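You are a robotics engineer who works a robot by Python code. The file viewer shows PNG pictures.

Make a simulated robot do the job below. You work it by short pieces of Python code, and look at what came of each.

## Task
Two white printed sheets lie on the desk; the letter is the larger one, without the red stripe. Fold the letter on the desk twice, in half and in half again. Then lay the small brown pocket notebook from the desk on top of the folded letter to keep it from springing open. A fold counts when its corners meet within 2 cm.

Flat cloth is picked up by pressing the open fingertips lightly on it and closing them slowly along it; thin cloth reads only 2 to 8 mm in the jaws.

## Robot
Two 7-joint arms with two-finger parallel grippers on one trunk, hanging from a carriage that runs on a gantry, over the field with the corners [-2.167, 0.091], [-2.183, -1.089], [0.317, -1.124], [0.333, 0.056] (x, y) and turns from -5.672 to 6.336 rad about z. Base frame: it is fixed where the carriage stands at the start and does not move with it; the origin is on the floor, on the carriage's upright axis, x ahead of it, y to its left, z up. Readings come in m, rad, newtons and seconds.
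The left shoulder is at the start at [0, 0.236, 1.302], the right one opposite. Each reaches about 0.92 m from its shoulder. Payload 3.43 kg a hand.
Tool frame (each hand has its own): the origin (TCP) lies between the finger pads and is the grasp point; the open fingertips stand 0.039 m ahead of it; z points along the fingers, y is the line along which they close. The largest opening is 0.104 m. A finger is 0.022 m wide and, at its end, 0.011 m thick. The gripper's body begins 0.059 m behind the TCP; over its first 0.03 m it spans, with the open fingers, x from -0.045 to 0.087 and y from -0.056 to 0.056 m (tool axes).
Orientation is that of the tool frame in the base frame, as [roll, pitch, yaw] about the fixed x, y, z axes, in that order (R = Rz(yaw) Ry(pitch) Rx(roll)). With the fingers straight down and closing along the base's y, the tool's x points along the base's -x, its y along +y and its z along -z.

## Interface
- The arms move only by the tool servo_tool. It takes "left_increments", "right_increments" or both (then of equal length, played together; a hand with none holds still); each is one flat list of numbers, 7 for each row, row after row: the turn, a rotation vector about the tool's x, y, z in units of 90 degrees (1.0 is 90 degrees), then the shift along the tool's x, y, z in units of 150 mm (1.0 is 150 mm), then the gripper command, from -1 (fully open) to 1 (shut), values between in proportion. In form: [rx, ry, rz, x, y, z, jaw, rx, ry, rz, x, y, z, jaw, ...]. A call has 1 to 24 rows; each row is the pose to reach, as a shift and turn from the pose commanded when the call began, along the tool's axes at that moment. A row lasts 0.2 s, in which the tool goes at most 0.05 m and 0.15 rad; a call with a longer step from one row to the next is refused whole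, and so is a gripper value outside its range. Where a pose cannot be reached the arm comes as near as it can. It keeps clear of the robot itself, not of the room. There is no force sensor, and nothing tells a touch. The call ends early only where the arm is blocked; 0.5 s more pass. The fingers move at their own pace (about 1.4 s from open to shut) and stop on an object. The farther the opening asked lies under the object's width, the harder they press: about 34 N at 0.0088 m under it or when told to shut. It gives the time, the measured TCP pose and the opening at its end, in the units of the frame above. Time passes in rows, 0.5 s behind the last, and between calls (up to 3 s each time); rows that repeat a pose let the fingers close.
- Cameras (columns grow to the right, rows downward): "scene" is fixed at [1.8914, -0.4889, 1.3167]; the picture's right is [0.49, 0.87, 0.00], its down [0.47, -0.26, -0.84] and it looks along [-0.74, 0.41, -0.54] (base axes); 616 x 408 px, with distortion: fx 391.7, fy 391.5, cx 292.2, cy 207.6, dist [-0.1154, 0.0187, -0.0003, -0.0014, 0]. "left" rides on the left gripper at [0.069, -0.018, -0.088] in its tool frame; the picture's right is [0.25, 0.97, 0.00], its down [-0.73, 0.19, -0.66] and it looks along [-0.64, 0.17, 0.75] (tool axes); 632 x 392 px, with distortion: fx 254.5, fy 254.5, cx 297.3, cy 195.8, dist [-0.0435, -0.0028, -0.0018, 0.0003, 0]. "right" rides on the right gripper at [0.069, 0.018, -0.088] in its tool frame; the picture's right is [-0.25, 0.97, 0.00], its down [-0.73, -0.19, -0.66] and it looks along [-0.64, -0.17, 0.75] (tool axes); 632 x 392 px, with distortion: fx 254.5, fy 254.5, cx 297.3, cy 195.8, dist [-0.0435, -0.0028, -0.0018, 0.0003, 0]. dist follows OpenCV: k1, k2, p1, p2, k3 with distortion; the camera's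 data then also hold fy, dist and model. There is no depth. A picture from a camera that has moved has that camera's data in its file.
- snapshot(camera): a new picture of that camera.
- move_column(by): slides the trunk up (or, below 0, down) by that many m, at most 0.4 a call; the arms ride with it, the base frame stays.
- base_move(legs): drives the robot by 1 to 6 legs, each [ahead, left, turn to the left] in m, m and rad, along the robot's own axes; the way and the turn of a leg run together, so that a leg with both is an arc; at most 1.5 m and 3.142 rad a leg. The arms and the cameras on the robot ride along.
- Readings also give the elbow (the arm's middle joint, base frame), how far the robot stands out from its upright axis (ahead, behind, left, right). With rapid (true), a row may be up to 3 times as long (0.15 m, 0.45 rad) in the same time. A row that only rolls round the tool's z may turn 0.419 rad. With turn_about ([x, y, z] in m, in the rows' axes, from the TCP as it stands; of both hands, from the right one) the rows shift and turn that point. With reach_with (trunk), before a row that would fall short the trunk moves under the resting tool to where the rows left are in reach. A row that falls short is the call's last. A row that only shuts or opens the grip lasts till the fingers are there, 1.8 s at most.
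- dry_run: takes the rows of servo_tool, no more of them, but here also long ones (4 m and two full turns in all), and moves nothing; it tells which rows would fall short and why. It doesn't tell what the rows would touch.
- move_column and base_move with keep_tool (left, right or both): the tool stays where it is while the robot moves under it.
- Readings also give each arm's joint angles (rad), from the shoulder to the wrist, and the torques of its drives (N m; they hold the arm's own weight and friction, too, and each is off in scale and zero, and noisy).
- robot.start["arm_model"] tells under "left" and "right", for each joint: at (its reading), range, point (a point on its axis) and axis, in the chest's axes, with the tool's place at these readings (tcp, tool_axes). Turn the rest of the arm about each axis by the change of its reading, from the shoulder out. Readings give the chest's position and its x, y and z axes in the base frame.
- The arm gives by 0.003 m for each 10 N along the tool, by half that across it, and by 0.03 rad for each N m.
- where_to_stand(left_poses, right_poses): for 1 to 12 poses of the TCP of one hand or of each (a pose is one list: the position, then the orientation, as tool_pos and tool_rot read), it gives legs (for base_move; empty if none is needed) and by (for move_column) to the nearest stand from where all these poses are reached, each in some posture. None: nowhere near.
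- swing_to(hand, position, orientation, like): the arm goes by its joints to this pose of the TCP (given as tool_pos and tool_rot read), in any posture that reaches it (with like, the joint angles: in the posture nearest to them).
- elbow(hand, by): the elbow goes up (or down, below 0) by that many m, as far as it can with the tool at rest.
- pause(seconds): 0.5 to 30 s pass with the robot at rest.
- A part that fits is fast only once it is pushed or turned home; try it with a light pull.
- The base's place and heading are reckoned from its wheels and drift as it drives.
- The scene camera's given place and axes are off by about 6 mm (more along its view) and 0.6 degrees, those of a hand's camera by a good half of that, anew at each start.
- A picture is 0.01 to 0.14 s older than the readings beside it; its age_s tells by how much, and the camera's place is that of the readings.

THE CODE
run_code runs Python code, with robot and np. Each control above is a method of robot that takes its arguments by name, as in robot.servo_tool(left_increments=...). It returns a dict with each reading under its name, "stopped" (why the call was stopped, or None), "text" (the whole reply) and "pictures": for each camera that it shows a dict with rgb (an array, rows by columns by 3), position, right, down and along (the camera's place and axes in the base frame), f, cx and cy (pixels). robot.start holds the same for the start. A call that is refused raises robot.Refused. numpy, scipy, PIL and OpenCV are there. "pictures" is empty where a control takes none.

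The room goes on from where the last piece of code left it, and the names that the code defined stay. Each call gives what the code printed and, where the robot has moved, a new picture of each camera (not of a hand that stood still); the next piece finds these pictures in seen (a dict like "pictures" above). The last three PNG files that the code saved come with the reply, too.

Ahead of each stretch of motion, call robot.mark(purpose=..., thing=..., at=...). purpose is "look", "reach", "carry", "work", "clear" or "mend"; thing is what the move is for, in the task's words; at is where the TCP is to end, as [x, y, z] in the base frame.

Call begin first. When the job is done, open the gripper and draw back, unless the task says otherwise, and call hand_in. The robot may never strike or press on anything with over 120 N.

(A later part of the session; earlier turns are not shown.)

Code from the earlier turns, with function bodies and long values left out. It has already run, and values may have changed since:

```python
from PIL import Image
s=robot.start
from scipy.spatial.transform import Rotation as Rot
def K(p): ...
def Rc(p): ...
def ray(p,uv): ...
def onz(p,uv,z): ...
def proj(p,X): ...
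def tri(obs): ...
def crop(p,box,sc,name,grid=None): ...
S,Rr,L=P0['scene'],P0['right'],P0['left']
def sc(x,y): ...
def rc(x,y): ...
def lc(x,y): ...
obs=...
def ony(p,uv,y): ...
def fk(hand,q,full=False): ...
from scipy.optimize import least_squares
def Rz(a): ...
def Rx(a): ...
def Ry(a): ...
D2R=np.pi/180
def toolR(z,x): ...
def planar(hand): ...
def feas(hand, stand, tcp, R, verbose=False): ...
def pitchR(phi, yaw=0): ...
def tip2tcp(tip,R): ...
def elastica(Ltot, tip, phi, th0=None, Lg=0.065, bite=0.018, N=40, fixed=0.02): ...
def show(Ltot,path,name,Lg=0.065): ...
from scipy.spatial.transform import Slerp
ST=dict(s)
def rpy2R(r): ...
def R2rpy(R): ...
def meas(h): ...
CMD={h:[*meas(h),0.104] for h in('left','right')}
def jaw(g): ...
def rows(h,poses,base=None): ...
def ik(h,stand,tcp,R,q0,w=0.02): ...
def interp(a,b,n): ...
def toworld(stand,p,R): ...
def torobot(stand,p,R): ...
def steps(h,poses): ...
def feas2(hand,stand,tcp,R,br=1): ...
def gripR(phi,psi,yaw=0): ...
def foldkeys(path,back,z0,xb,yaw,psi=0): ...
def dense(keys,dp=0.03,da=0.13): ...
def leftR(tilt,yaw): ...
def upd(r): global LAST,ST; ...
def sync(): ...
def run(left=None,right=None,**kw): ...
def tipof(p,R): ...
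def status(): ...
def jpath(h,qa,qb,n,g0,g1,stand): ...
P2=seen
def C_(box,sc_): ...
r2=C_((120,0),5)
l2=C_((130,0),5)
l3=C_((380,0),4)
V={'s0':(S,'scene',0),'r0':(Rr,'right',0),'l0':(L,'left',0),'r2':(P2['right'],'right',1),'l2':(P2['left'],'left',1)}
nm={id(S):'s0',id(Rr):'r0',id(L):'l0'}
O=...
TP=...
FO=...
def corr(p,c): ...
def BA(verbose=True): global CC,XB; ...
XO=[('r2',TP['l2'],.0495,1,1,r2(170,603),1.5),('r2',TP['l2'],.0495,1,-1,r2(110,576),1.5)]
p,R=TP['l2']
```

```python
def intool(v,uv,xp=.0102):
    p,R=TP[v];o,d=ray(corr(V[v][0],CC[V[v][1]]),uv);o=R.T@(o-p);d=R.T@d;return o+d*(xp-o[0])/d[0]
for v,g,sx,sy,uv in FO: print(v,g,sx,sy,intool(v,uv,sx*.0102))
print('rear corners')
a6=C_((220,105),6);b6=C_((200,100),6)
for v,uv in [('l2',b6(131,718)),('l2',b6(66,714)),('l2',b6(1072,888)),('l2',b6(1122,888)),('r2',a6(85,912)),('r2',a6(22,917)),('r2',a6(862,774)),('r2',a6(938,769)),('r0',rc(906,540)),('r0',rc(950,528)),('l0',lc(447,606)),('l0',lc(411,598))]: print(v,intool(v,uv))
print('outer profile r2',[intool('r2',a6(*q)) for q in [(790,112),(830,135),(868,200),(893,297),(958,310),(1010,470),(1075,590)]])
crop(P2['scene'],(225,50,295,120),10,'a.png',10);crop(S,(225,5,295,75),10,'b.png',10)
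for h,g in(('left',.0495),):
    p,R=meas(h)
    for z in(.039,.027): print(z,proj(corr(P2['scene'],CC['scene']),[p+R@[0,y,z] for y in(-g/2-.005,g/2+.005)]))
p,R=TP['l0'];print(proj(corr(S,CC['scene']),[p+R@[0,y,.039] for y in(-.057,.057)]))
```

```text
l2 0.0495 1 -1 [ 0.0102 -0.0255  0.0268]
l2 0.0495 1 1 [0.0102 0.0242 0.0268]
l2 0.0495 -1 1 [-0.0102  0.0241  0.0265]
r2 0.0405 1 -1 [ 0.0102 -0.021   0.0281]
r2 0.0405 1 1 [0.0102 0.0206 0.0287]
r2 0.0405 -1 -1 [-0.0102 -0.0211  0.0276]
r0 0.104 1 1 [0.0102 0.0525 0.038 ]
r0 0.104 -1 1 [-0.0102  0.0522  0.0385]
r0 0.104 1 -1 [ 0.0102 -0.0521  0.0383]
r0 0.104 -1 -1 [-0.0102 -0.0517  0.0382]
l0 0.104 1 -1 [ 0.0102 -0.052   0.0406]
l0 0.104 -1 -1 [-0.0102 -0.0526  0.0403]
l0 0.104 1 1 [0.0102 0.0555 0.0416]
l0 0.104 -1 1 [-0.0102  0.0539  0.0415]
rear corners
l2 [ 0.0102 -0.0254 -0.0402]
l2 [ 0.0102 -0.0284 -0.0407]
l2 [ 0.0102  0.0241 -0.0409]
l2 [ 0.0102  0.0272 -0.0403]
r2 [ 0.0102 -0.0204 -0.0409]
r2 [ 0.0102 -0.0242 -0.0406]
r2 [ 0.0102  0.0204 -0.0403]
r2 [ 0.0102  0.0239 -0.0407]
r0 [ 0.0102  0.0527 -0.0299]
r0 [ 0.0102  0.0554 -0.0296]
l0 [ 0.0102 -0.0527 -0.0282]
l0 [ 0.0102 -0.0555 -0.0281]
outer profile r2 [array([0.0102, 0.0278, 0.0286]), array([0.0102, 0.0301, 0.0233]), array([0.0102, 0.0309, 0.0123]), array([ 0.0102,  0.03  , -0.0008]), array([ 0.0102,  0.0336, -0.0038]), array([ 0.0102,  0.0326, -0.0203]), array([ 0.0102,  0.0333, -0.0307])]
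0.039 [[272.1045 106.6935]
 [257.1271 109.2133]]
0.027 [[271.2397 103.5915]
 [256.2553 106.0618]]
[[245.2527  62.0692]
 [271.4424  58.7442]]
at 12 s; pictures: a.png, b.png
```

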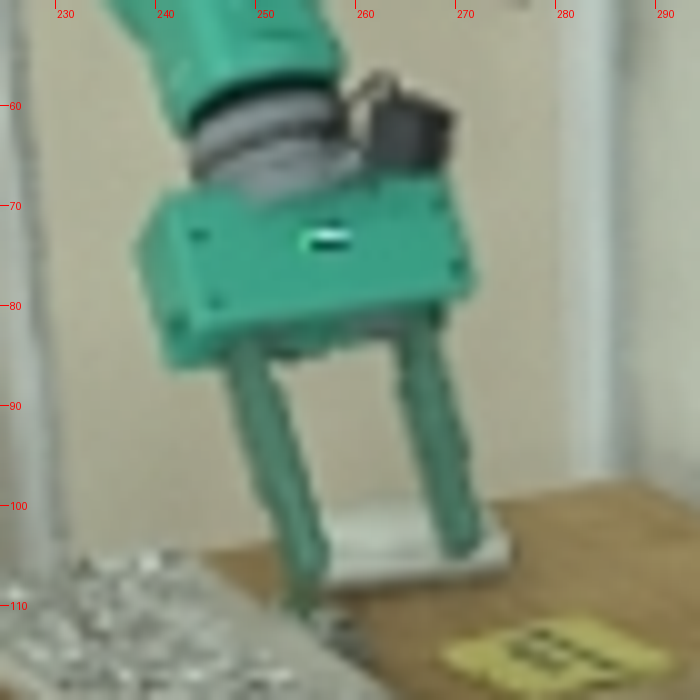

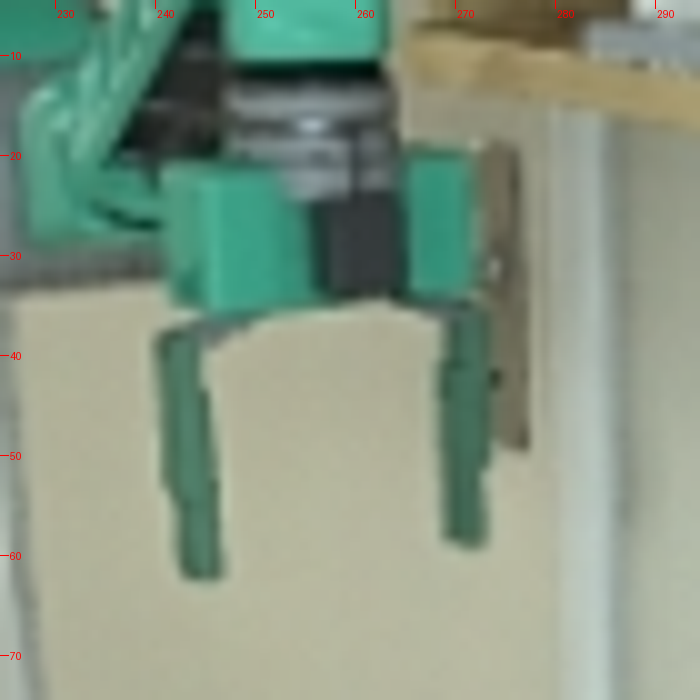

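```python
def tz(g): return 0.039-0.19*(0.104-g)
def pose(tip,R,g): return (np.array(tip,float)-tz(max(g,0))*R[:,2],R,g)
def tipnow(h):
    p,R=meas(h);return p+tz(ST[h+'_finger_gap'])*R[:,2]
def status():
    for h in CMD:
        p,R=meas(h);print(h,'tip',tipnow(h),'err mm',np.round((p-CMD[h][0])*1e3,1),'rot',np.round(Rot.from_matrix(R@CMD[h][1].T).as_rotvec(),3),'gap',ST[h+'_finger_gap'],'\n   q',ST[h+'_joint angles'],'tq',ST[h+'_joint torques'],'elb',ST[h+'_elbow'])
    print(ST['robot x, y, heading'],ST['chest position'],ST['time_s'])
def cam(c,P=None): return corr((P or seen)[c],CC[c])
def ease(a,b,n,lo=0.4):
    w=np.ones(n)
    if n>=4: w[0]=w[-1]=lo;w[1]=w[-2]=(1+lo)/2+.1
    sl=Slerp([0,1],Rot.from_matrix([a[1],b[1]]))
    return [(a[0]+(b[0]-a[0])*t,sl(min(t,1)).as_matrix(),a[2]+(b[2]-a[2])*t) for t in np.cumsum(w)/w.sum()]
print('desk edge',onz(cam('right',P2),r2(1090,920),0.747),onz(cam('right',P2),r2(890,10),0.747),onz(cam('left',P2),l3(632,10),0.747),onz(cam('left',P2),l3(378,1150),0.747))
ZP=0.7635
RL=leftR(35,-3*D2R)
a=pose((0.650,0.129,ZP+0.0063+0.008),RL,.05);b=pose((0.650,0.129,ZP+0.0063-0.001),RL,.05)
pl=ease(CMD['left'],a,6)+interp(a,b,3)
pr=ease(CMD['right'],pose((0.65,-0.222,0.765),pitchR(22),.04),9)
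print(steps('left',pl),steps('right',pr));print(robot.dry_run(left_increments=rows('left',pl),right_increments=rows('right',pr))['text'])
robot.mark(purpose='reach',thing='letter',at=b[0].tolist())
run(pl,pr);status()
```

```text
desk edge [ 0.5051 -0.1447  0.747 ] [ 0.7144 -0.1421  0.747 ] [ 0.8441 -0.1458  0.747 ] [ 0.5045 -0.1393  0.747 ]
(np.float64(0.0201), 0.0011) (np.float64(0.0155), 0.0542)
every row is in reach
left tip [0.6513 0.1279 0.7726] err mm [ 1.2 -1.1  3.6] rot [-0.001 -0.009  0.   ] gap 0.0495 
   q [-0.942, -0.372, 0.925, 0.761, 2.82, 0.813, -0.031] tq [0.22, 7.46, 9.13, 9.65, -0.24, -0.25, -0.2] elb [0.158, 0.1945, 1.1034]
right tip [ 0.6495 -0.2206  0.7662] err mm [-0.6  1.3  1.1] rot [ 0.004 -0.004 -0.001] gap 0.0405 
   q [1.735, -0.188, 0.888, 0.218, 2.714, 2.571, -2.1] tq [1.49, 9.36, 9.96, 5.98, 0.67, 1.08, 0.12] elb [0.4917, -0.2156, 1.1119]
[0.2696, 0.0358, 0.77] [0.2681, 0.0362, 1.3715] 14.5
at 14 s; pictures: scene, right, left
```

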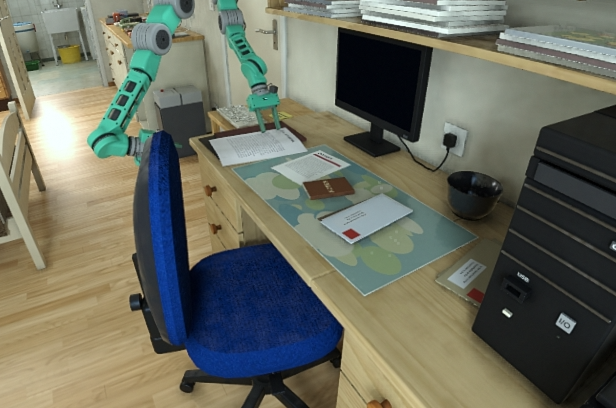

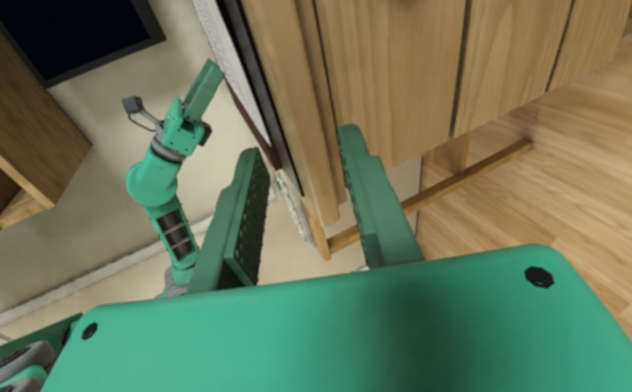

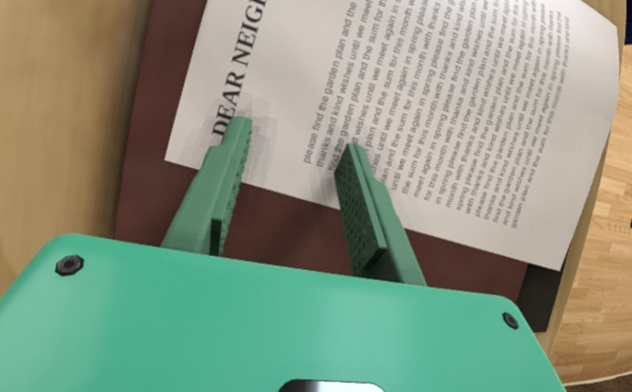

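```python
FREE=[('left',[-0.106,-0.408,1.368,1.101,1.847,2.861,1.953],[-0.06,10.44,12.34,11.92,-0.03,-0.05,-0.14]),
('right',[-0.339,-0.62,1.66,1.021,1.847,2.861,2.187],[1.34,9.55,13.52,9.06,0.1,0.31,0.14]),
('left',[-0.984,-0.628,1.101,1.045,2.733,1.068,-0.082],[0.35,8.23,11.31,13.9,-0.1,-0.81,-0.08]),
('right',[1.67,-0.874,1.538,0.667,2.616,2.546,-1.883],[0.58,5.23,12.09,8.08,0.61,1.11,0.2]),
('left',[-0.984,-0.637,1.121,1.028,2.735,1.061,-0.079],[0.17,8.22,11.55,13.47,-0.23,-0.86,-0.14]),
('right',[1.67,-0.866,1.518,0.684,2.609,2.557,-1.888],[0.97,5.46,11.28,8.56,0.67,1.1,0.16]),
('right',[1.735,-0.188,0.888,0.218,2.714,2.571,-2.1],[1.49,9.36,9.96,5.98,0.67,1.08,0.12])]
def Jz(h,q,pt=None):
    p,R,pts,axs=fk(h,q,True);pt=p+0.028*R[:,2] if pt is None else pt
    return np.cross(axs,pt-pts)   # 7x3
def greg(h,q):
    p,R,pts,axs=fk(h,q,True);cols=[]
    for pt,last in[(p,7),(pts[5],5),(pts[3],3),(pts[2],2)]:
        c=np.cross(axs,pt-pts)[:,2];c[last:]=0;cols.append(c)
    return np.array(cols).T
def gfit(h):
    A=[];b=[];w=np.array([0,1,1,1,6,6,6])
    for hh,q,t in FREE:
        G=greg(hh,q);k=1 if hh==h else .4
        A.append(np.hstack([G,np.eye(7)*(hh=='left'),np.eye(7)*(hh=='right')])*w[:,None]*k);b.append(np.array(t)*w*k)
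    A.append(np.hstack([np.zeros((14,4)),np.eye(14)*.3]));b.append(np.zeros(14))
    return np.linalg.lstsq(np.vstack(A),np.concatenate(b),rcond=None)[0]
def force(h):
    x=gfit(h);q=ST[h+'_joint angles'];e=np.array(ST[h+'_joint torques'])-greg(h,q)@x[:4]-(x[4:11] if h=='left' else x[11:18])
    J=Jz(h,q);w=np.array([1,1,1,1,6,6,6]);Fz=-(J[:,2]*w)@(e*w)/np.sum((J[:,2]*w)**2)
    return 'Fz %.1f'%Fz,'res',np.round(e,2),'Jz',np.round(J[:,2],2)
print(gfit('left'));print(force('left'),force('right'))
P3=seen
crop(P3['right'],(180,0,360,230),5,'a.png',10);crop(P3['left'],(150,80,420,240),5,'b.png',10)
```

```text
[ 6.8089 18.9254  8.6744 28.7145  0.      0.1221 -2.405   3.0329 -0.0287 -0.0884 -0.1199  0.      0.5271 -0.8309 -0.0197  0.0446  0.2189  0.1547]
('Fz 4.9', 'res', array([ 0.22, -2.95, -2.46, -3.36, -0.11,  0.57, -0.08]), 'Jz', array([-0.  ,  0.55,  0.61,  0.5 , -0.02, -0.12,  0.  ])) ('Fz 0.4', 'res', array([ 1.49, -0.06,  0.27, -0.05,  0.03, -0.12, -0.03]), 'Jz', array([-0.  ,  0.19,  0.22,  0.09,  0.1 ,  0.17, -0.  ]))
at 14 s; pictures: a.png, b.png
```

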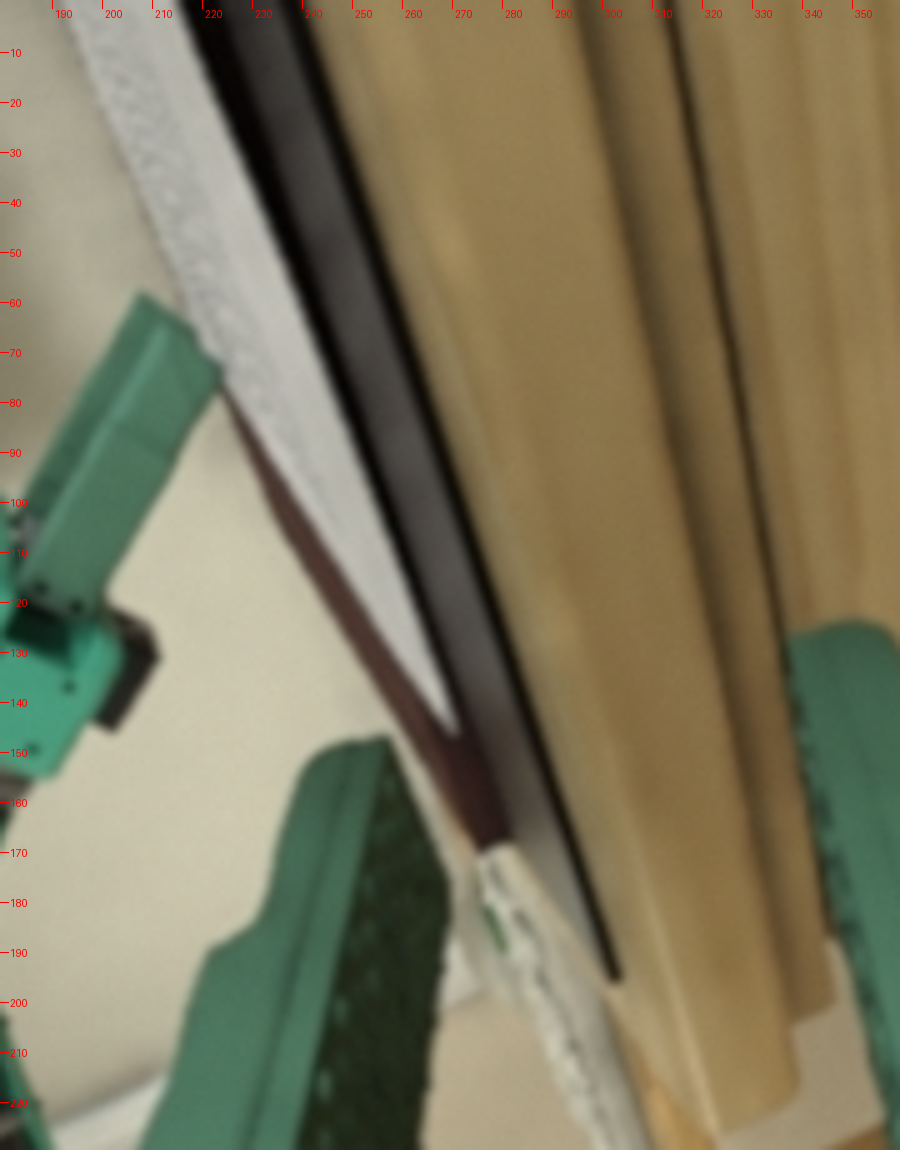

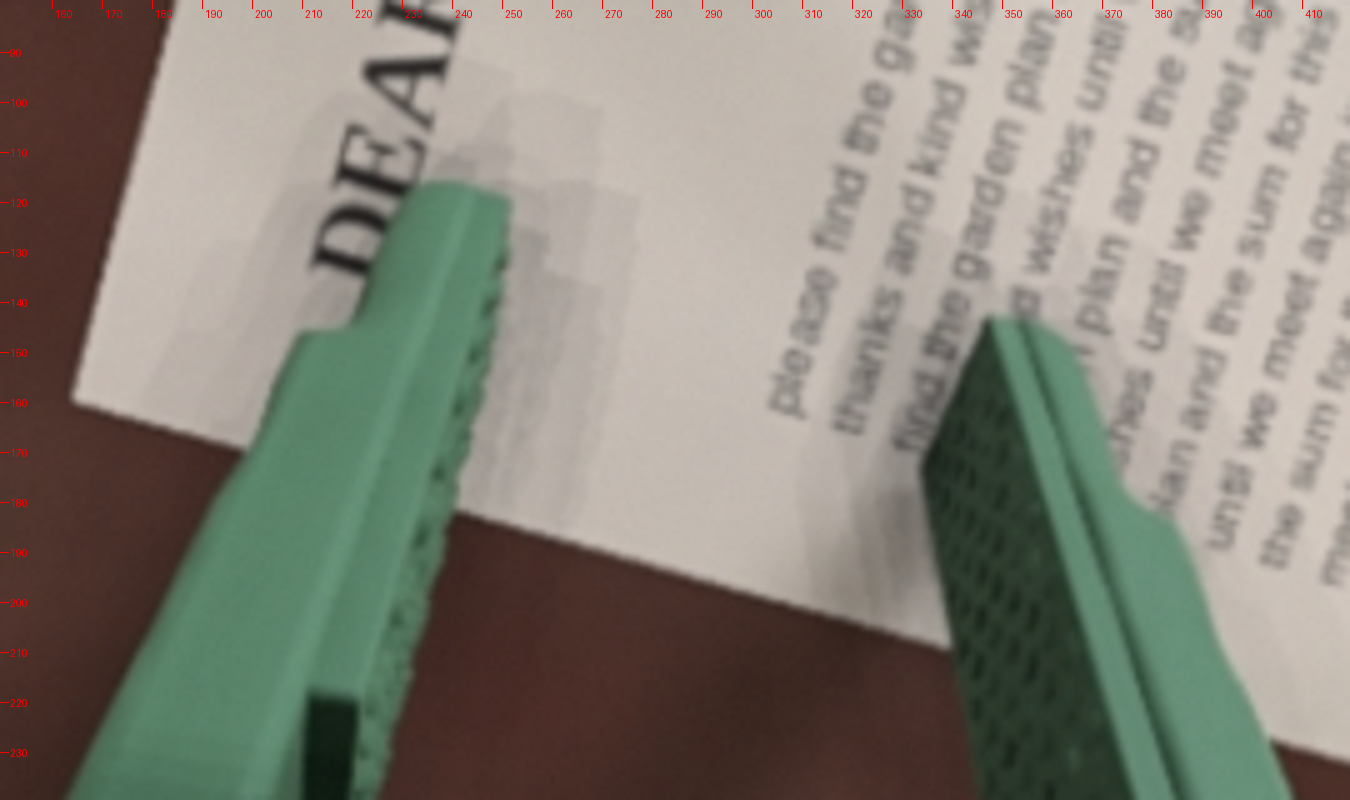

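```python
FREE.append(('right',ST['right_joint angles'],ST['right_joint torques']))
print('shelf',tri([(cam('scene'),(265.5,12.3)),(cam('right',P3),(53,207))]))
ZPIN=ZP+0.0063-0.0005
b=pose((0.572,0.048,ZPIN),leftR(35,4.5*D2R),.05)
pl=ease(CMD['left'],b,11)
robot.mark(purpose='work',thing='letter',at=b[0].tolist())
run(pl);status();print(force('left'))
P4={**seen,'right':robot.snapshot(camera='right')['pictures']['right']}
Image.fromarray(P4['right']['rgb']).resize((1264,784),Image.BICUBIC).save('a.png')
```

```text
shelf (array([0.5252, 0.1819, 1.1677]), [0.0023, 0.0023])
left tip [0.5744 0.0471 0.7722] err mm [ 2.3 -0.9  2.7] rot [ 0.001 -0.007 -0.   ] gap 0.0495 
   q [-1.244, -0.545, 0.942, 0.927, 2.461, 0.965, 0.504] tq [-0.86, 5.46, 8.35, 9.48, 0.19, 0.12, -0.05] elb [0.1155, 0.1993, 1.0992]
right tip [ 0.6502 -0.2199  0.7668] err mm [0.2 2.  1.7] rot [ 0.004 -0.003  0.001] gap 0.0405 
   q [1.735, -0.192, 0.892, 0.222, 2.714, 2.571, -2.098] tq [1.19, 9.26, 9.73, 5.89, 0.64, 1.2, 0.13] elb [0.4885, -0.2158, 1.1144]
[0.2696, 0.0358, 0.77] [0.2685, 0.0364, 1.3713] 17.1
('Fz 6.7', 'res', array([-0.86, -2.59, -2.47, -3.43,  0.64,  0.85,  0.07]), 'Jz', array([-0.  ,  0.49,  0.57,  0.48, -0.07, -0.11,  0.  ]))
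at 17 s; pictures: scene, left, a.png
```

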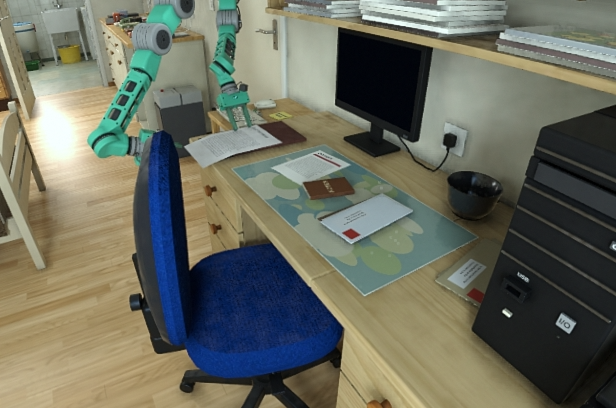

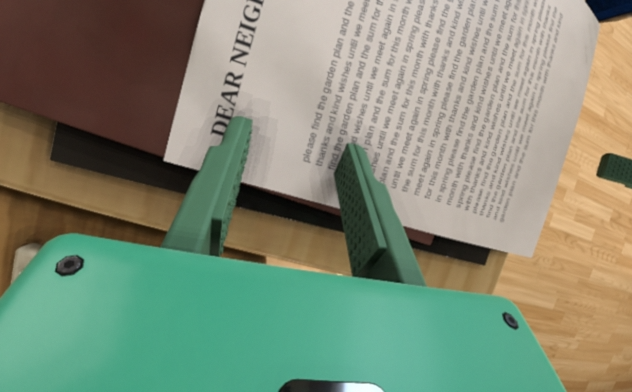

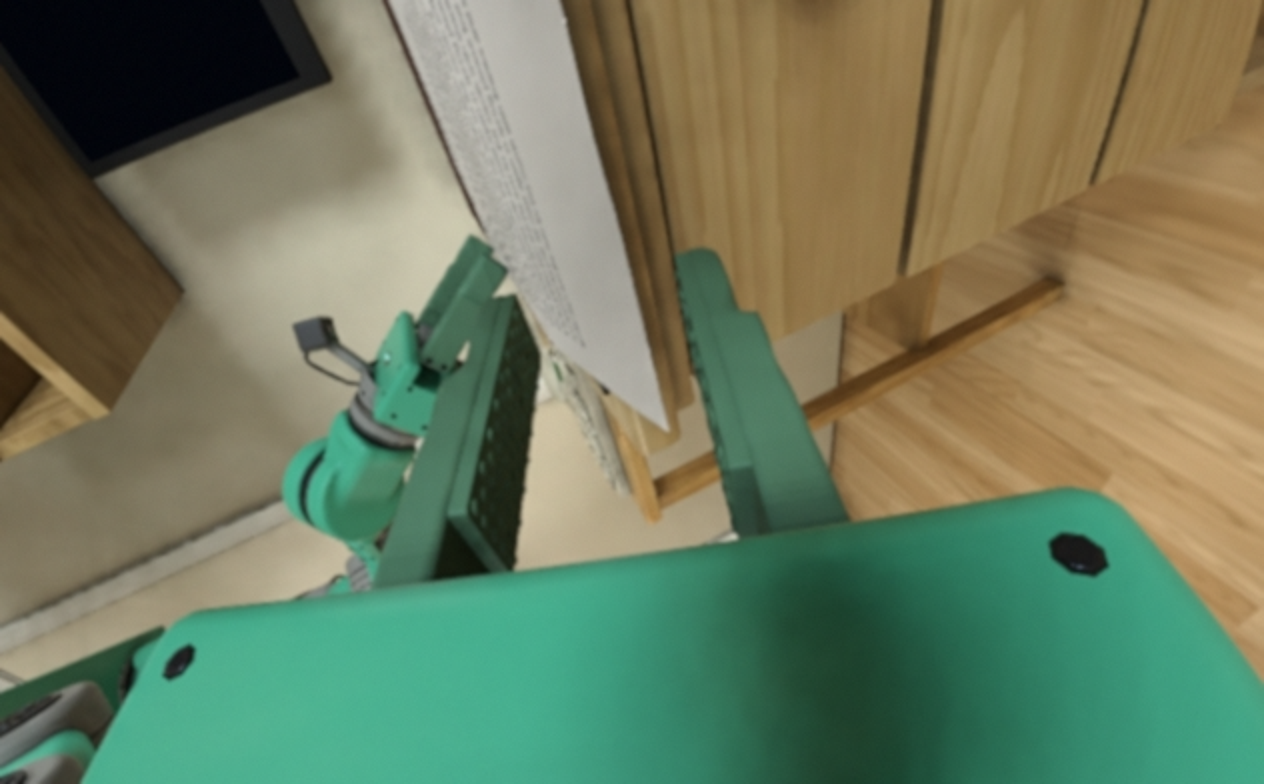

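```python
crop(P4['scene'],(175,110,315,180),9,'a.png',10);crop(P4['left'],(460,0,632,280),4,'b.png',10)
A1=tri([(cam('left',P4),(531.5,257)),(cam('right',P4),(334.3,215.8))]);print('A',A1)
B1=onz(cam('left',P4),(163.5,159.5),0.7645);print('B',B1,np.linalg.norm(B1-A1[0]))
for uv in [(281,2),(297,60),(311,115),(323,165)]:
    print(uv,[ony(cam('right',P4),uv,y) for y in (A1[0][1],)])
for uv in [(599,25),(585,78),(560,160),(545,210)]: print(uv,onz(cam('left',P4),uv,A1[0][2]))
print(onz(cam('left',P4),(205,1),0.7645))
```

```text
A (array([ 0.5708, -0.1675,  0.7195]), [0.032, 0.032])
B [0.6338 0.1959 0.7645] 0.37155841208261614
(281, 2) [array([ 0.7134, -0.1675,  0.7391])]
(297, 60) [array([ 0.682 , -0.1675,  0.738 ])]
(311, 115) [array([ 0.6443, -0.1675,  0.7374])]
(323, 165) [array([ 0.5996, -0.1675,  0.7372])]
(599, 25) [ 0.8271 -0.152   0.7195]
(585, 78) [ 0.7714 -0.1417  0.7195]
(560, 160) [ 0.6903 -0.1292  0.7195]
(545, 210) [ 0.6415 -0.1247  0.7195]
[0.7182 0.1859 0.7645]
at 17 s; pictures: a.png, b.png
```

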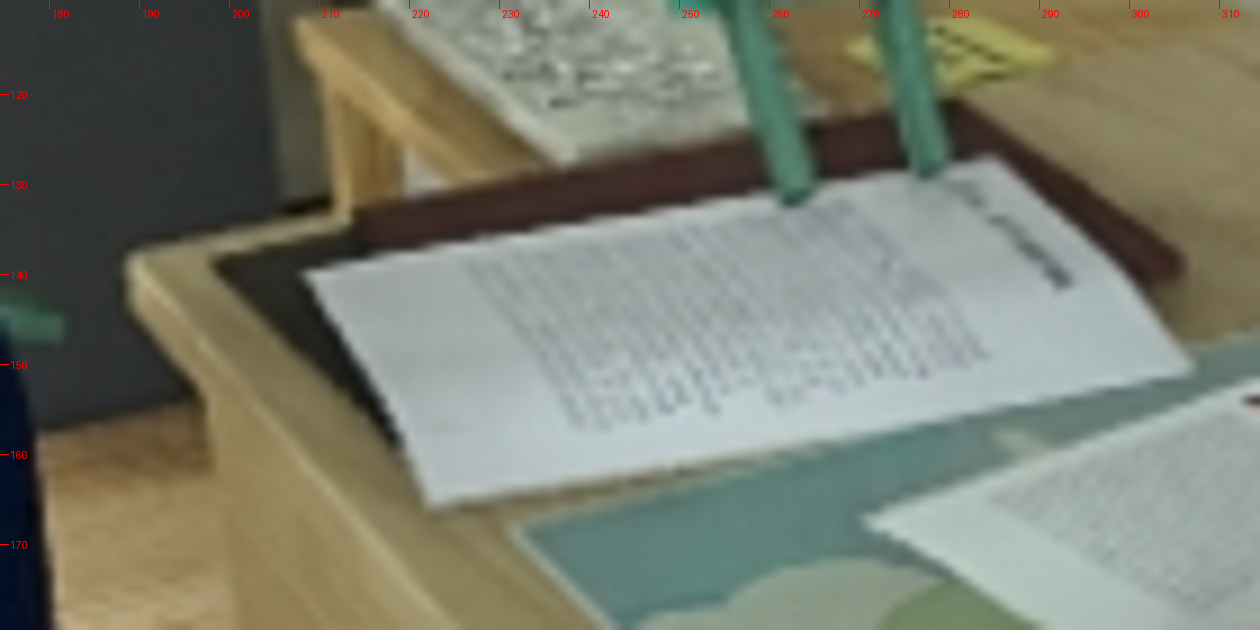

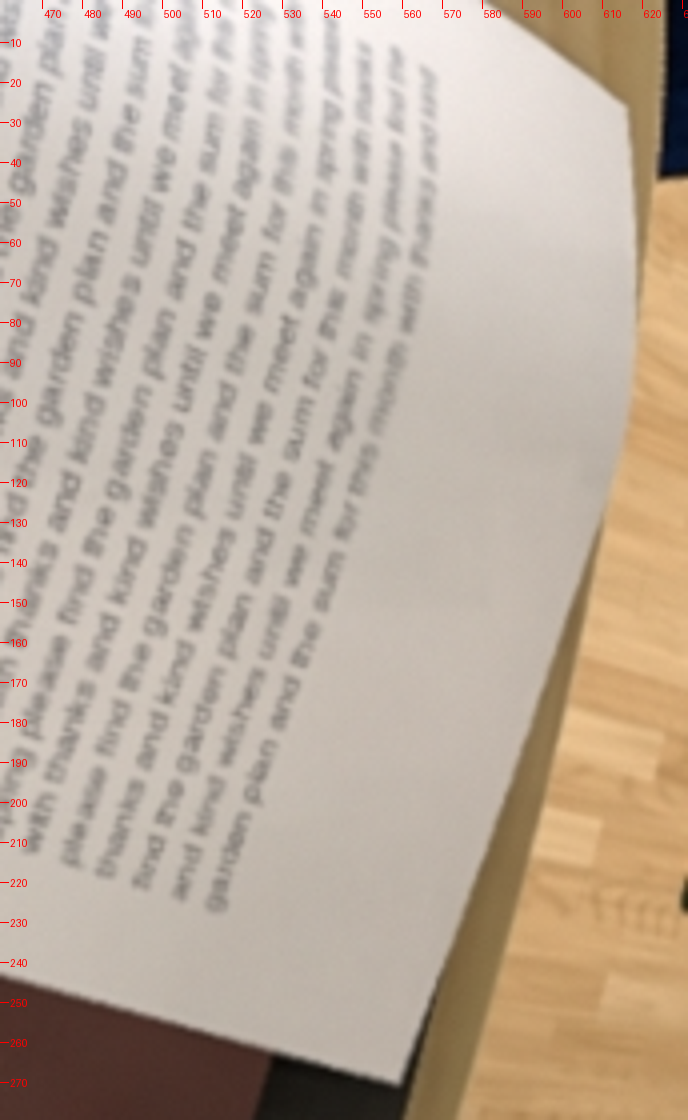

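```python
def snap(): return {c:robot.snapshot(camera=c)['pictures'][c] for c in('scene','left','right')}
P4=snap()
crop(P4['scene'],(175,110,315,180),9,'a.png',10);crop(P4['left'],(460,0,632,280),4,'b.png',10);crop(P4['right'],(230,0,380,240),4,'c.png',10)
A1=tri([(cam('left',P4),(531.5,257)),(cam('right',P4),(334.3,215.8))]);print('A',A1)
B1=onz(cam('left',P4),(163.5,159.5),0.7645);print('B',B1,np.linalg.norm(B1-A1[0]))
for uv in [(281,2),(297,60),(311,115),(323,165)]:
    print(uv,[ony(cam('right',P4),uv,y) for y in (A1[0][1],)])
for uv in [(599,25),(585,78),(560,160),(545,210)]: print(uv,onz(cam('left',P4),uv,A1[0][2]))
print(onz(cam('left',P4),(205,1),0.7645))
```

```text
A (array([ 0.5508, -0.1785,  0.741 ]), [0.0007, 0.0007])
B [0.5481 0.1159 0.7645] 0.2953426406802234
(281, 2) [array([ 0.7139, -0.1785,  0.7427])]
(297, 60) [array([ 0.6845, -0.1785,  0.7417])]
(311, 115) [array([ 0.6493, -0.1785,  0.7411])]
(323, 165) [array([ 0.6075, -0.1785,  0.7409])]
(599, 25) [ 0.7609 -0.1766  0.741 ]
(585, 78) [ 0.7103 -0.174   0.741 ]
(560, 160) [ 0.6369 -0.1723  0.741 ]
(545, 210) [ 0.593  -0.1739  0.741 ]
[0.6342 0.1167 0.7645]
at 17 s; pictures: a.png, b.png, c.png
```

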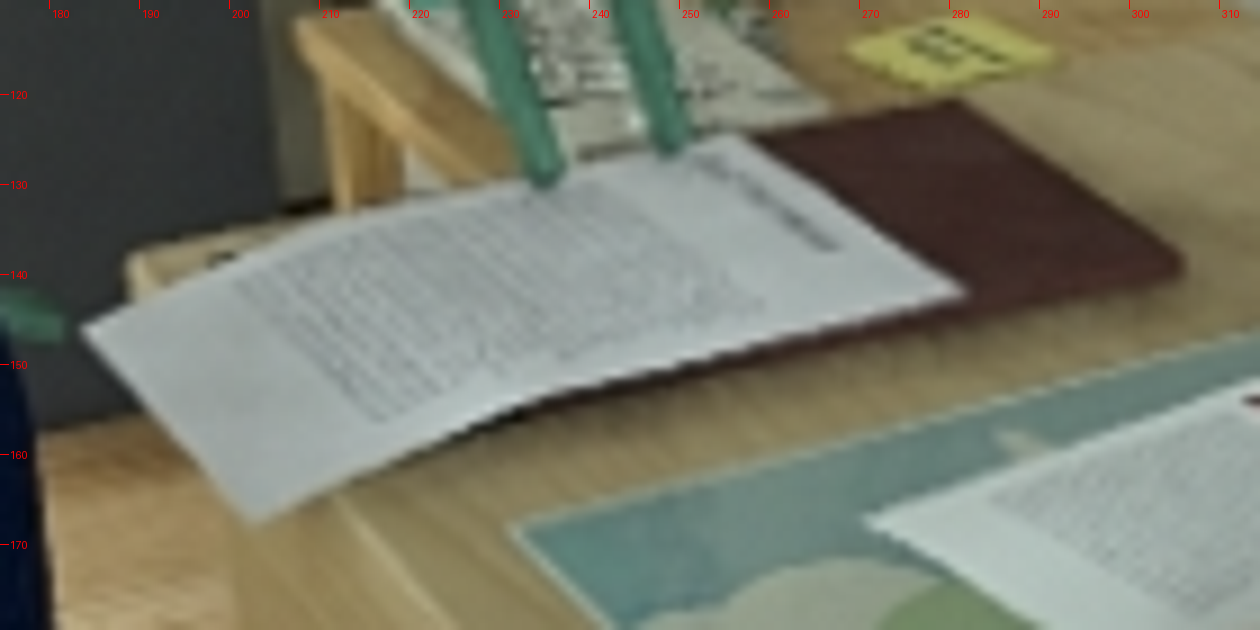

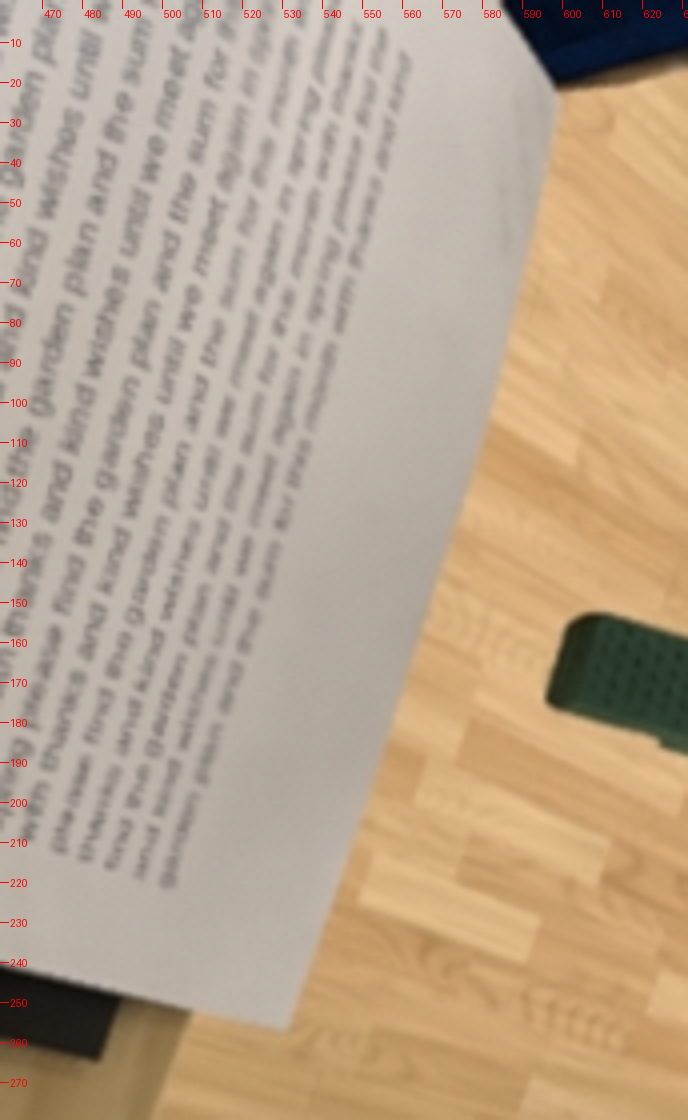

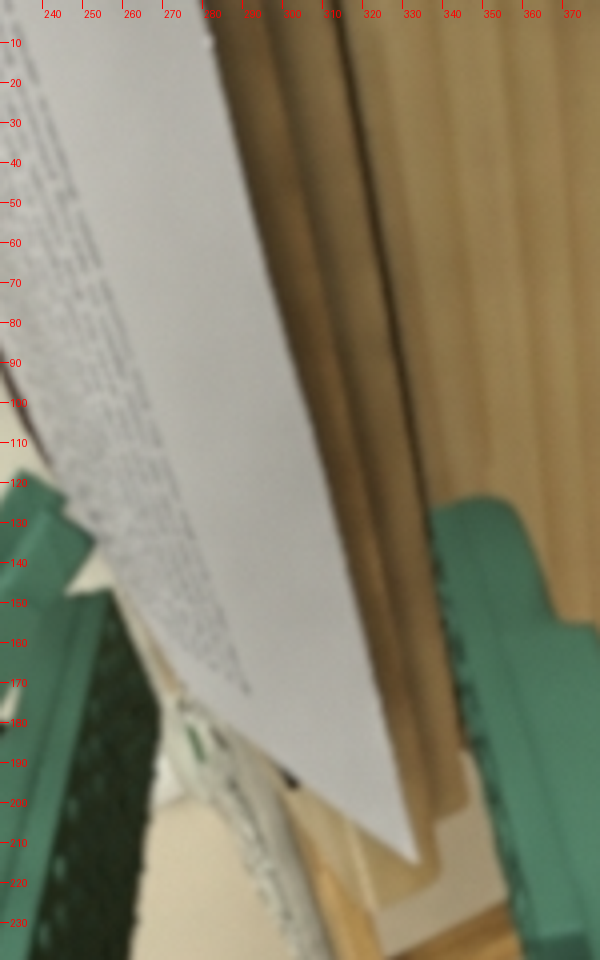

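```python
YAW=0.3*D2R
Rg=pitchR(16,YAW)
a=pose((0.655,-0.195,0.745),Rg,.04);b=pose((0.655,-0.158,0.742),Rg,.036)
c=pose((0.655,-0.158,0.762),Rg,0.0)
pr=interp(CMD['right'],a,3)+interp(a,b,3)+[(p,R,0.0) if i>=2 else (p,R,g) for i,(p,R,g) in enumerate(interp(b,c,5))]
print(steps('right',pr));dr=robot.dry_run(right_increments=rows('right',pr))['text'];print(dr)
assert dr.startswith('every')
robot.mark(purpose='reach',thing='letter',at=c[0].tolist())
run(None,pr+[pr[-1]]*2);status()
P5=snap()
crop(P5['right'],(200,40,400,280),4,'a.png',10);crop(P5['left'],(460,0,632,280),4,'b.png',10)
```

```text
(np.float64(0.0126), 0.035)
every row is in reach
left tip [0.5739 0.0467 0.7722] err mm [ 1.8 -1.3  2.7] rot [ 0.001 -0.007 -0.   ] gap 0.0495 
   q [-1.244, -0.545, 0.942, 0.927, 2.463, 0.967, 0.503] tq [-0.27, 5.8, 8.07, 9.52, 0.14, -0.06, -0.06] elb [0.1155, 0.1993, 1.0992]
right tip [ 0.6553 -0.1567  0.7618] err mm [ 0.3  1.  -0.2] rot [ 0.003 -0.003  0.003] gap 0.0015 
   q [1.613, -0.274, 0.719, 0.468, 2.824, 2.627, -2.051] tq [1.72, 6.31, 8.71, 5.66, 0.61, 1.36, 0.13] elb [0.4736, -0.1794, 1.0858]
[0.2696, 0.0358, 0.77] [0.2684, 0.0363, 1.3713] 20.6
at 21 s; pictures: scene, right, a.png, b.png
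```

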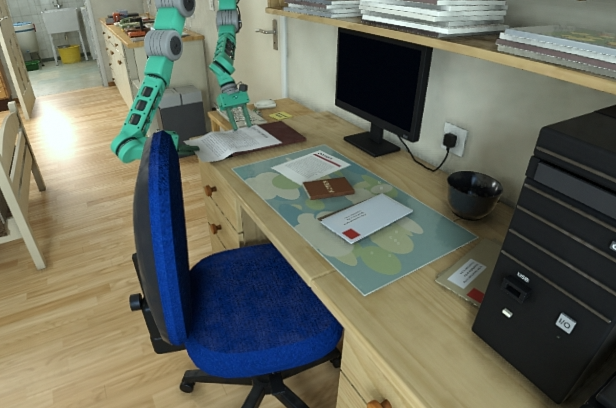

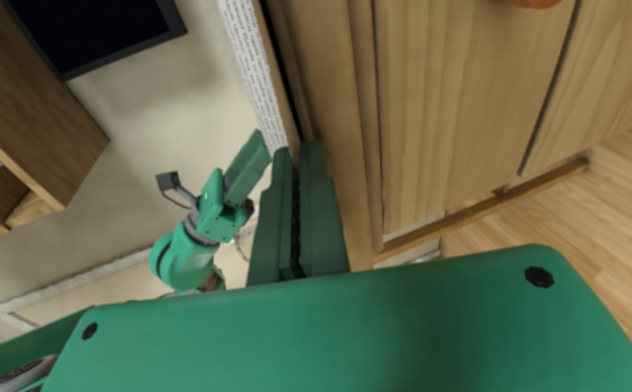

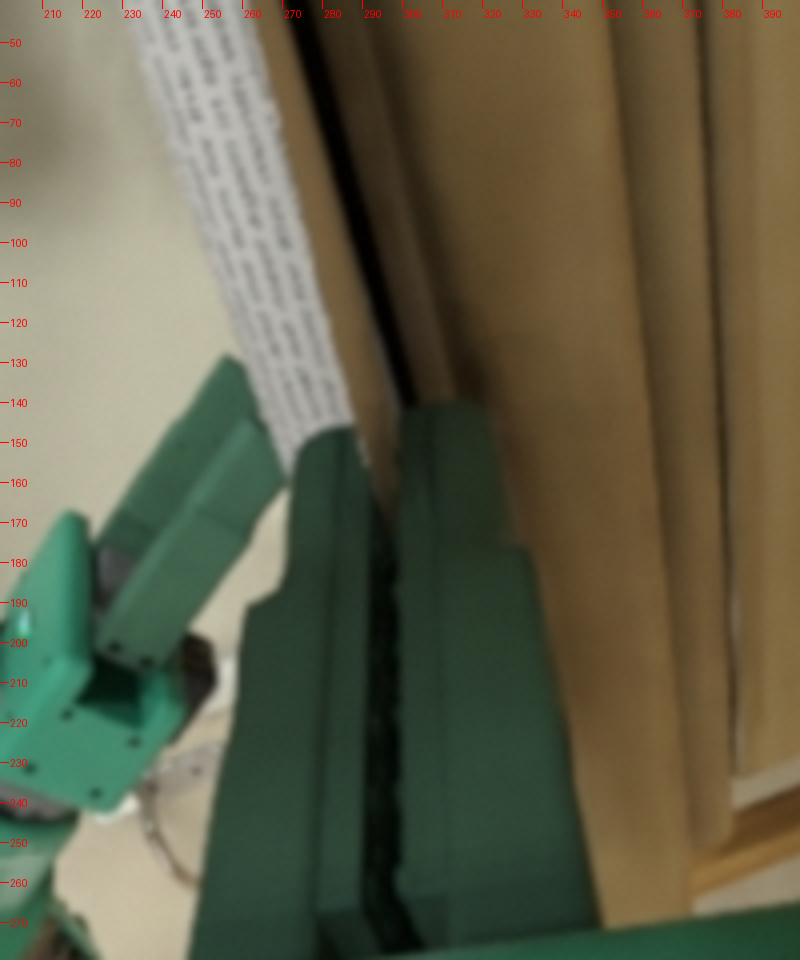

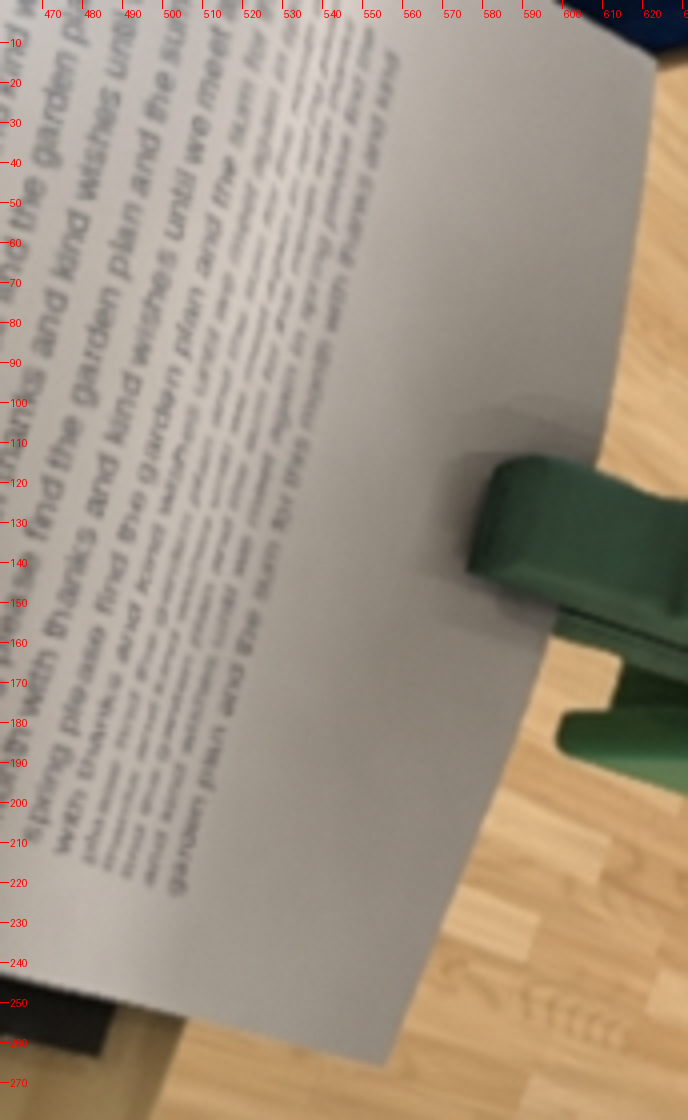

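```python
def intool2(h,c,uv,axis,val):
    p,R=meas(h);o,d=ray(c,uv);o=R.T@(o-p);d=R.T@d;return o+d*(val-o[axis])/d[axis]
for uv in [(288,146),(300,141.5),(291,267),(299,263)]: print(uv,intool2('right',cam('right',P5),uv,0,.0102))
for uv in [(576.5,142),(598,151),(609,116),(624,14),(555.5,266)]: print(uv,intool2('right',cam('left',P5),uv,1,-.001))
for uv in [(576.5,142),(598,151)]: print(uv,intool2('right',cam('left',P5),uv,0,-.0102))
crop(P5['scene'],(165,110,305,180),9,'a.png',10)
```

```text
(288, 146) [ 0.0102 -0.0041  0.019 ]
(300, 141.5) [0.0102 0.0019 0.0207]
(291, 267) [ 0.0102 -0.0015 -0.0488]
(299, 263) [ 0.0102  0.0009 -0.0478]
(576.5, 142) [-0.011  -0.001   0.0219]
(598, 151) [-0.0126 -0.001   0.0034]
(609, 116) [ 0.0154 -0.001   0.0023]
(624, 14) [ 0.0991 -0.001   0.0065]
(555.5, 266) [-0.1052 -0.001   0.0064]
(576.5, 142) [-0.0102  0.0011  0.0202]
(598, 151) [-0.0102  0.0049 -0.0022]
at 21 s; pictures: a.png
```

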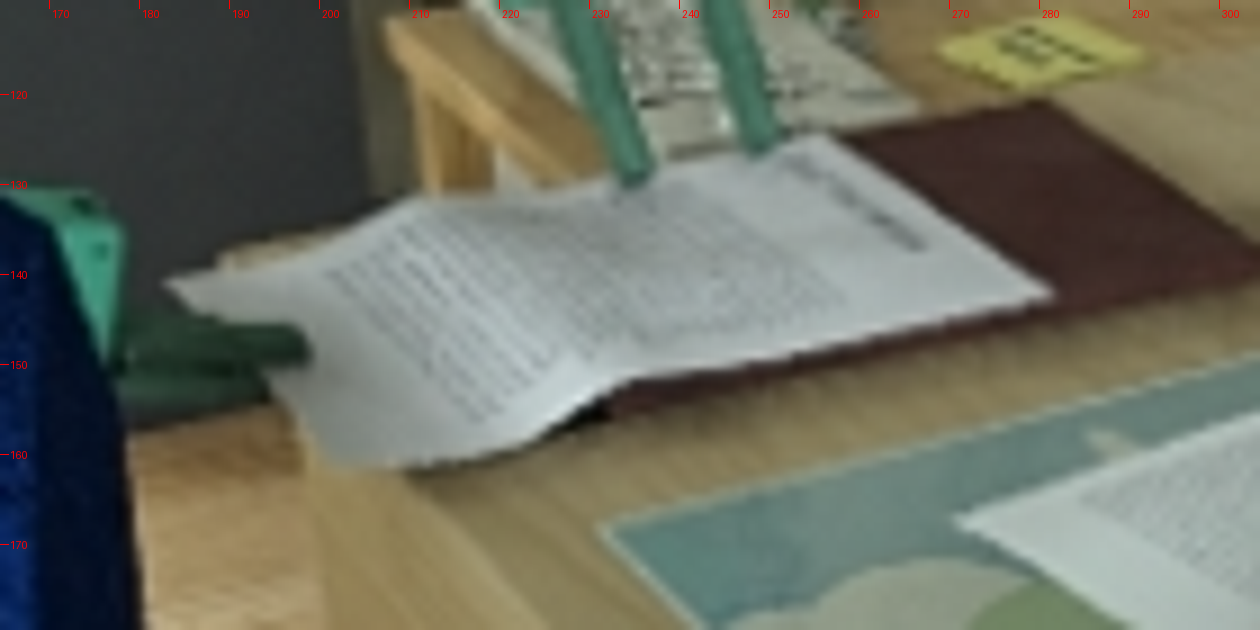

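```python
path1=[(-.272,.025,24),(-.257,.055,42),(-.232,.083,62),(-.200,.102,81),(-.163,.108,99),(-.125,.101,115),(-.09,.085,128),(-.06,.064,137),(-.038,.042,141),(-.026,.024,142),(-.021,.010,142)]
show(.297,path1,'a.png',Lg=0.055);show(.297,path1,'b.png',Lg=0.07)
YB=0.116;Z0=0.765
def fk_(path,YB,x0,x1,yaw=YAW):
    out=[]
    for y,z,ph in path:
        t=np.clip((ph-16)/126,0,1);out.append(pose((x0+(x1-x0)*t,YB+y,Z0+z),pitchR(ph,yaw),0.0))
    return out
from scipy.interpolate import CubicSpline
def smooth(keys,n,lo=0.45):
    d=[max(np.linalg.norm(b[0]-a[0])/0.03,Rot.from_matrix(a[1].T@b[1]).magnitude()/0.13,1e-3) for a,b in zip(keys[:-1],keys[1:])]
    t=np.concatenate([[0],np.cumsum(d)]);from scipy.interpolate import PchipInterpolator as PI
    cs=PI(t,[k[0] for k in keys]);sl=Slerp(t,Rot.from_matrix([k[1] for k in keys]));w=np.ones(n)
    if n>=4: w[0]=w[-1]=lo;w[1]=w[-2]=(1+lo)/2+.1
    return [(cs(u),sl(min(u,t[-1])).as_matrix(),float(np.interp(u,t,[k[2] for k in keys]))) for u in np.cumsum(w)/w.sum()*t[-1]]
K1=fk_(path1,YB,0.655,0.653)
pr=smooth([tuple(CMD['right'])]+K1,23);print(steps('right',pr));print(robot.dry_run(right_increments=rows('right',pr))['text'])
```

```text
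-0.272 0.025 24  Fy 0.583 N 0.426 ratio 1.37 Rmin 0.050
-0.257 0.055 42  Fy 0.153 N 0.282 ratio 0.54 Rmin 0.059
-0.232 0.083 62  Fy 0.085 N 0.250 ratio 0.34 Rmin 0.054
-0.200 0.102 81  Fy 0.076 N 0.252 ratio 0.30 Rmin 0.046
-0.163 0.108 99  Fy 0.078 N 0.278 ratio 0.28 Rmin 0.036
-0.125 0.101 115  Fy 0.070 N 0.311 ratio 0.23 Rmin 0.029
-0.090 0.085 128  Fy 0.051 N 0.334 ratio 0.15 Rmin 0.024
-0.060 0.064 137  Fy 0.027 N 0.344 ratio 0.08 Rmin 0.022
-0.038 0.042 141  Fy 0.002 N 0.348 ratio 0.00 Rmin 0.020
-0.026 0.024 142  Fy -0.018 N 0.348 ratio -0.05 Rmin 0.019
-0.021 0.010 142  Fy -0.034 N 0.348 ratio -0.10 Rmin 0.018
-0.272 0.025 24  Fy 1.111 N 0.585 ratio 1.90 Rmin 0.055
-0.257 0.055 42  Fy 0.364 N 0.386 ratio 0.94 Rmin 0.060
-0.232 0.083 62  Fy 0.206 N 0.338 ratio 0.61 Rmin 0.055
-0.200 0.102 81  Fy 0.163 N 0.343 ratio 0.48 Rmin 0.046
-0.163 0.108 99  Fy 0.146 N 0.387 ratio 0.38 Rmin 0.037
-0.125 0.101 115  Fy 0.118 N 0.440 ratio 0.27 Rmin 0.030
-0.090 0.085 128  Fy 0.074 N 0.475 ratio 0.16 Rmin 0.026
-0.060 0.064 137  Fy 0.023 N 0.491 ratio 0.05 Rmin 0.023
-0.038 0.042 141  Fy -0.023 N 0.494 ratio -0.05 Rmin 0.021
-0.026 0.024 142  Fy -0.060 N 0.493 ratio -0.12 Rmin 0.020
-0.021 0.010 142  Fy -0.091 N 0.494 ratio -0.18 Rmin 0.019
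(np.float64(0.0263), 0.1126)
every row is in reach
at 21 s; pictures: scene, a.png, b.png
```

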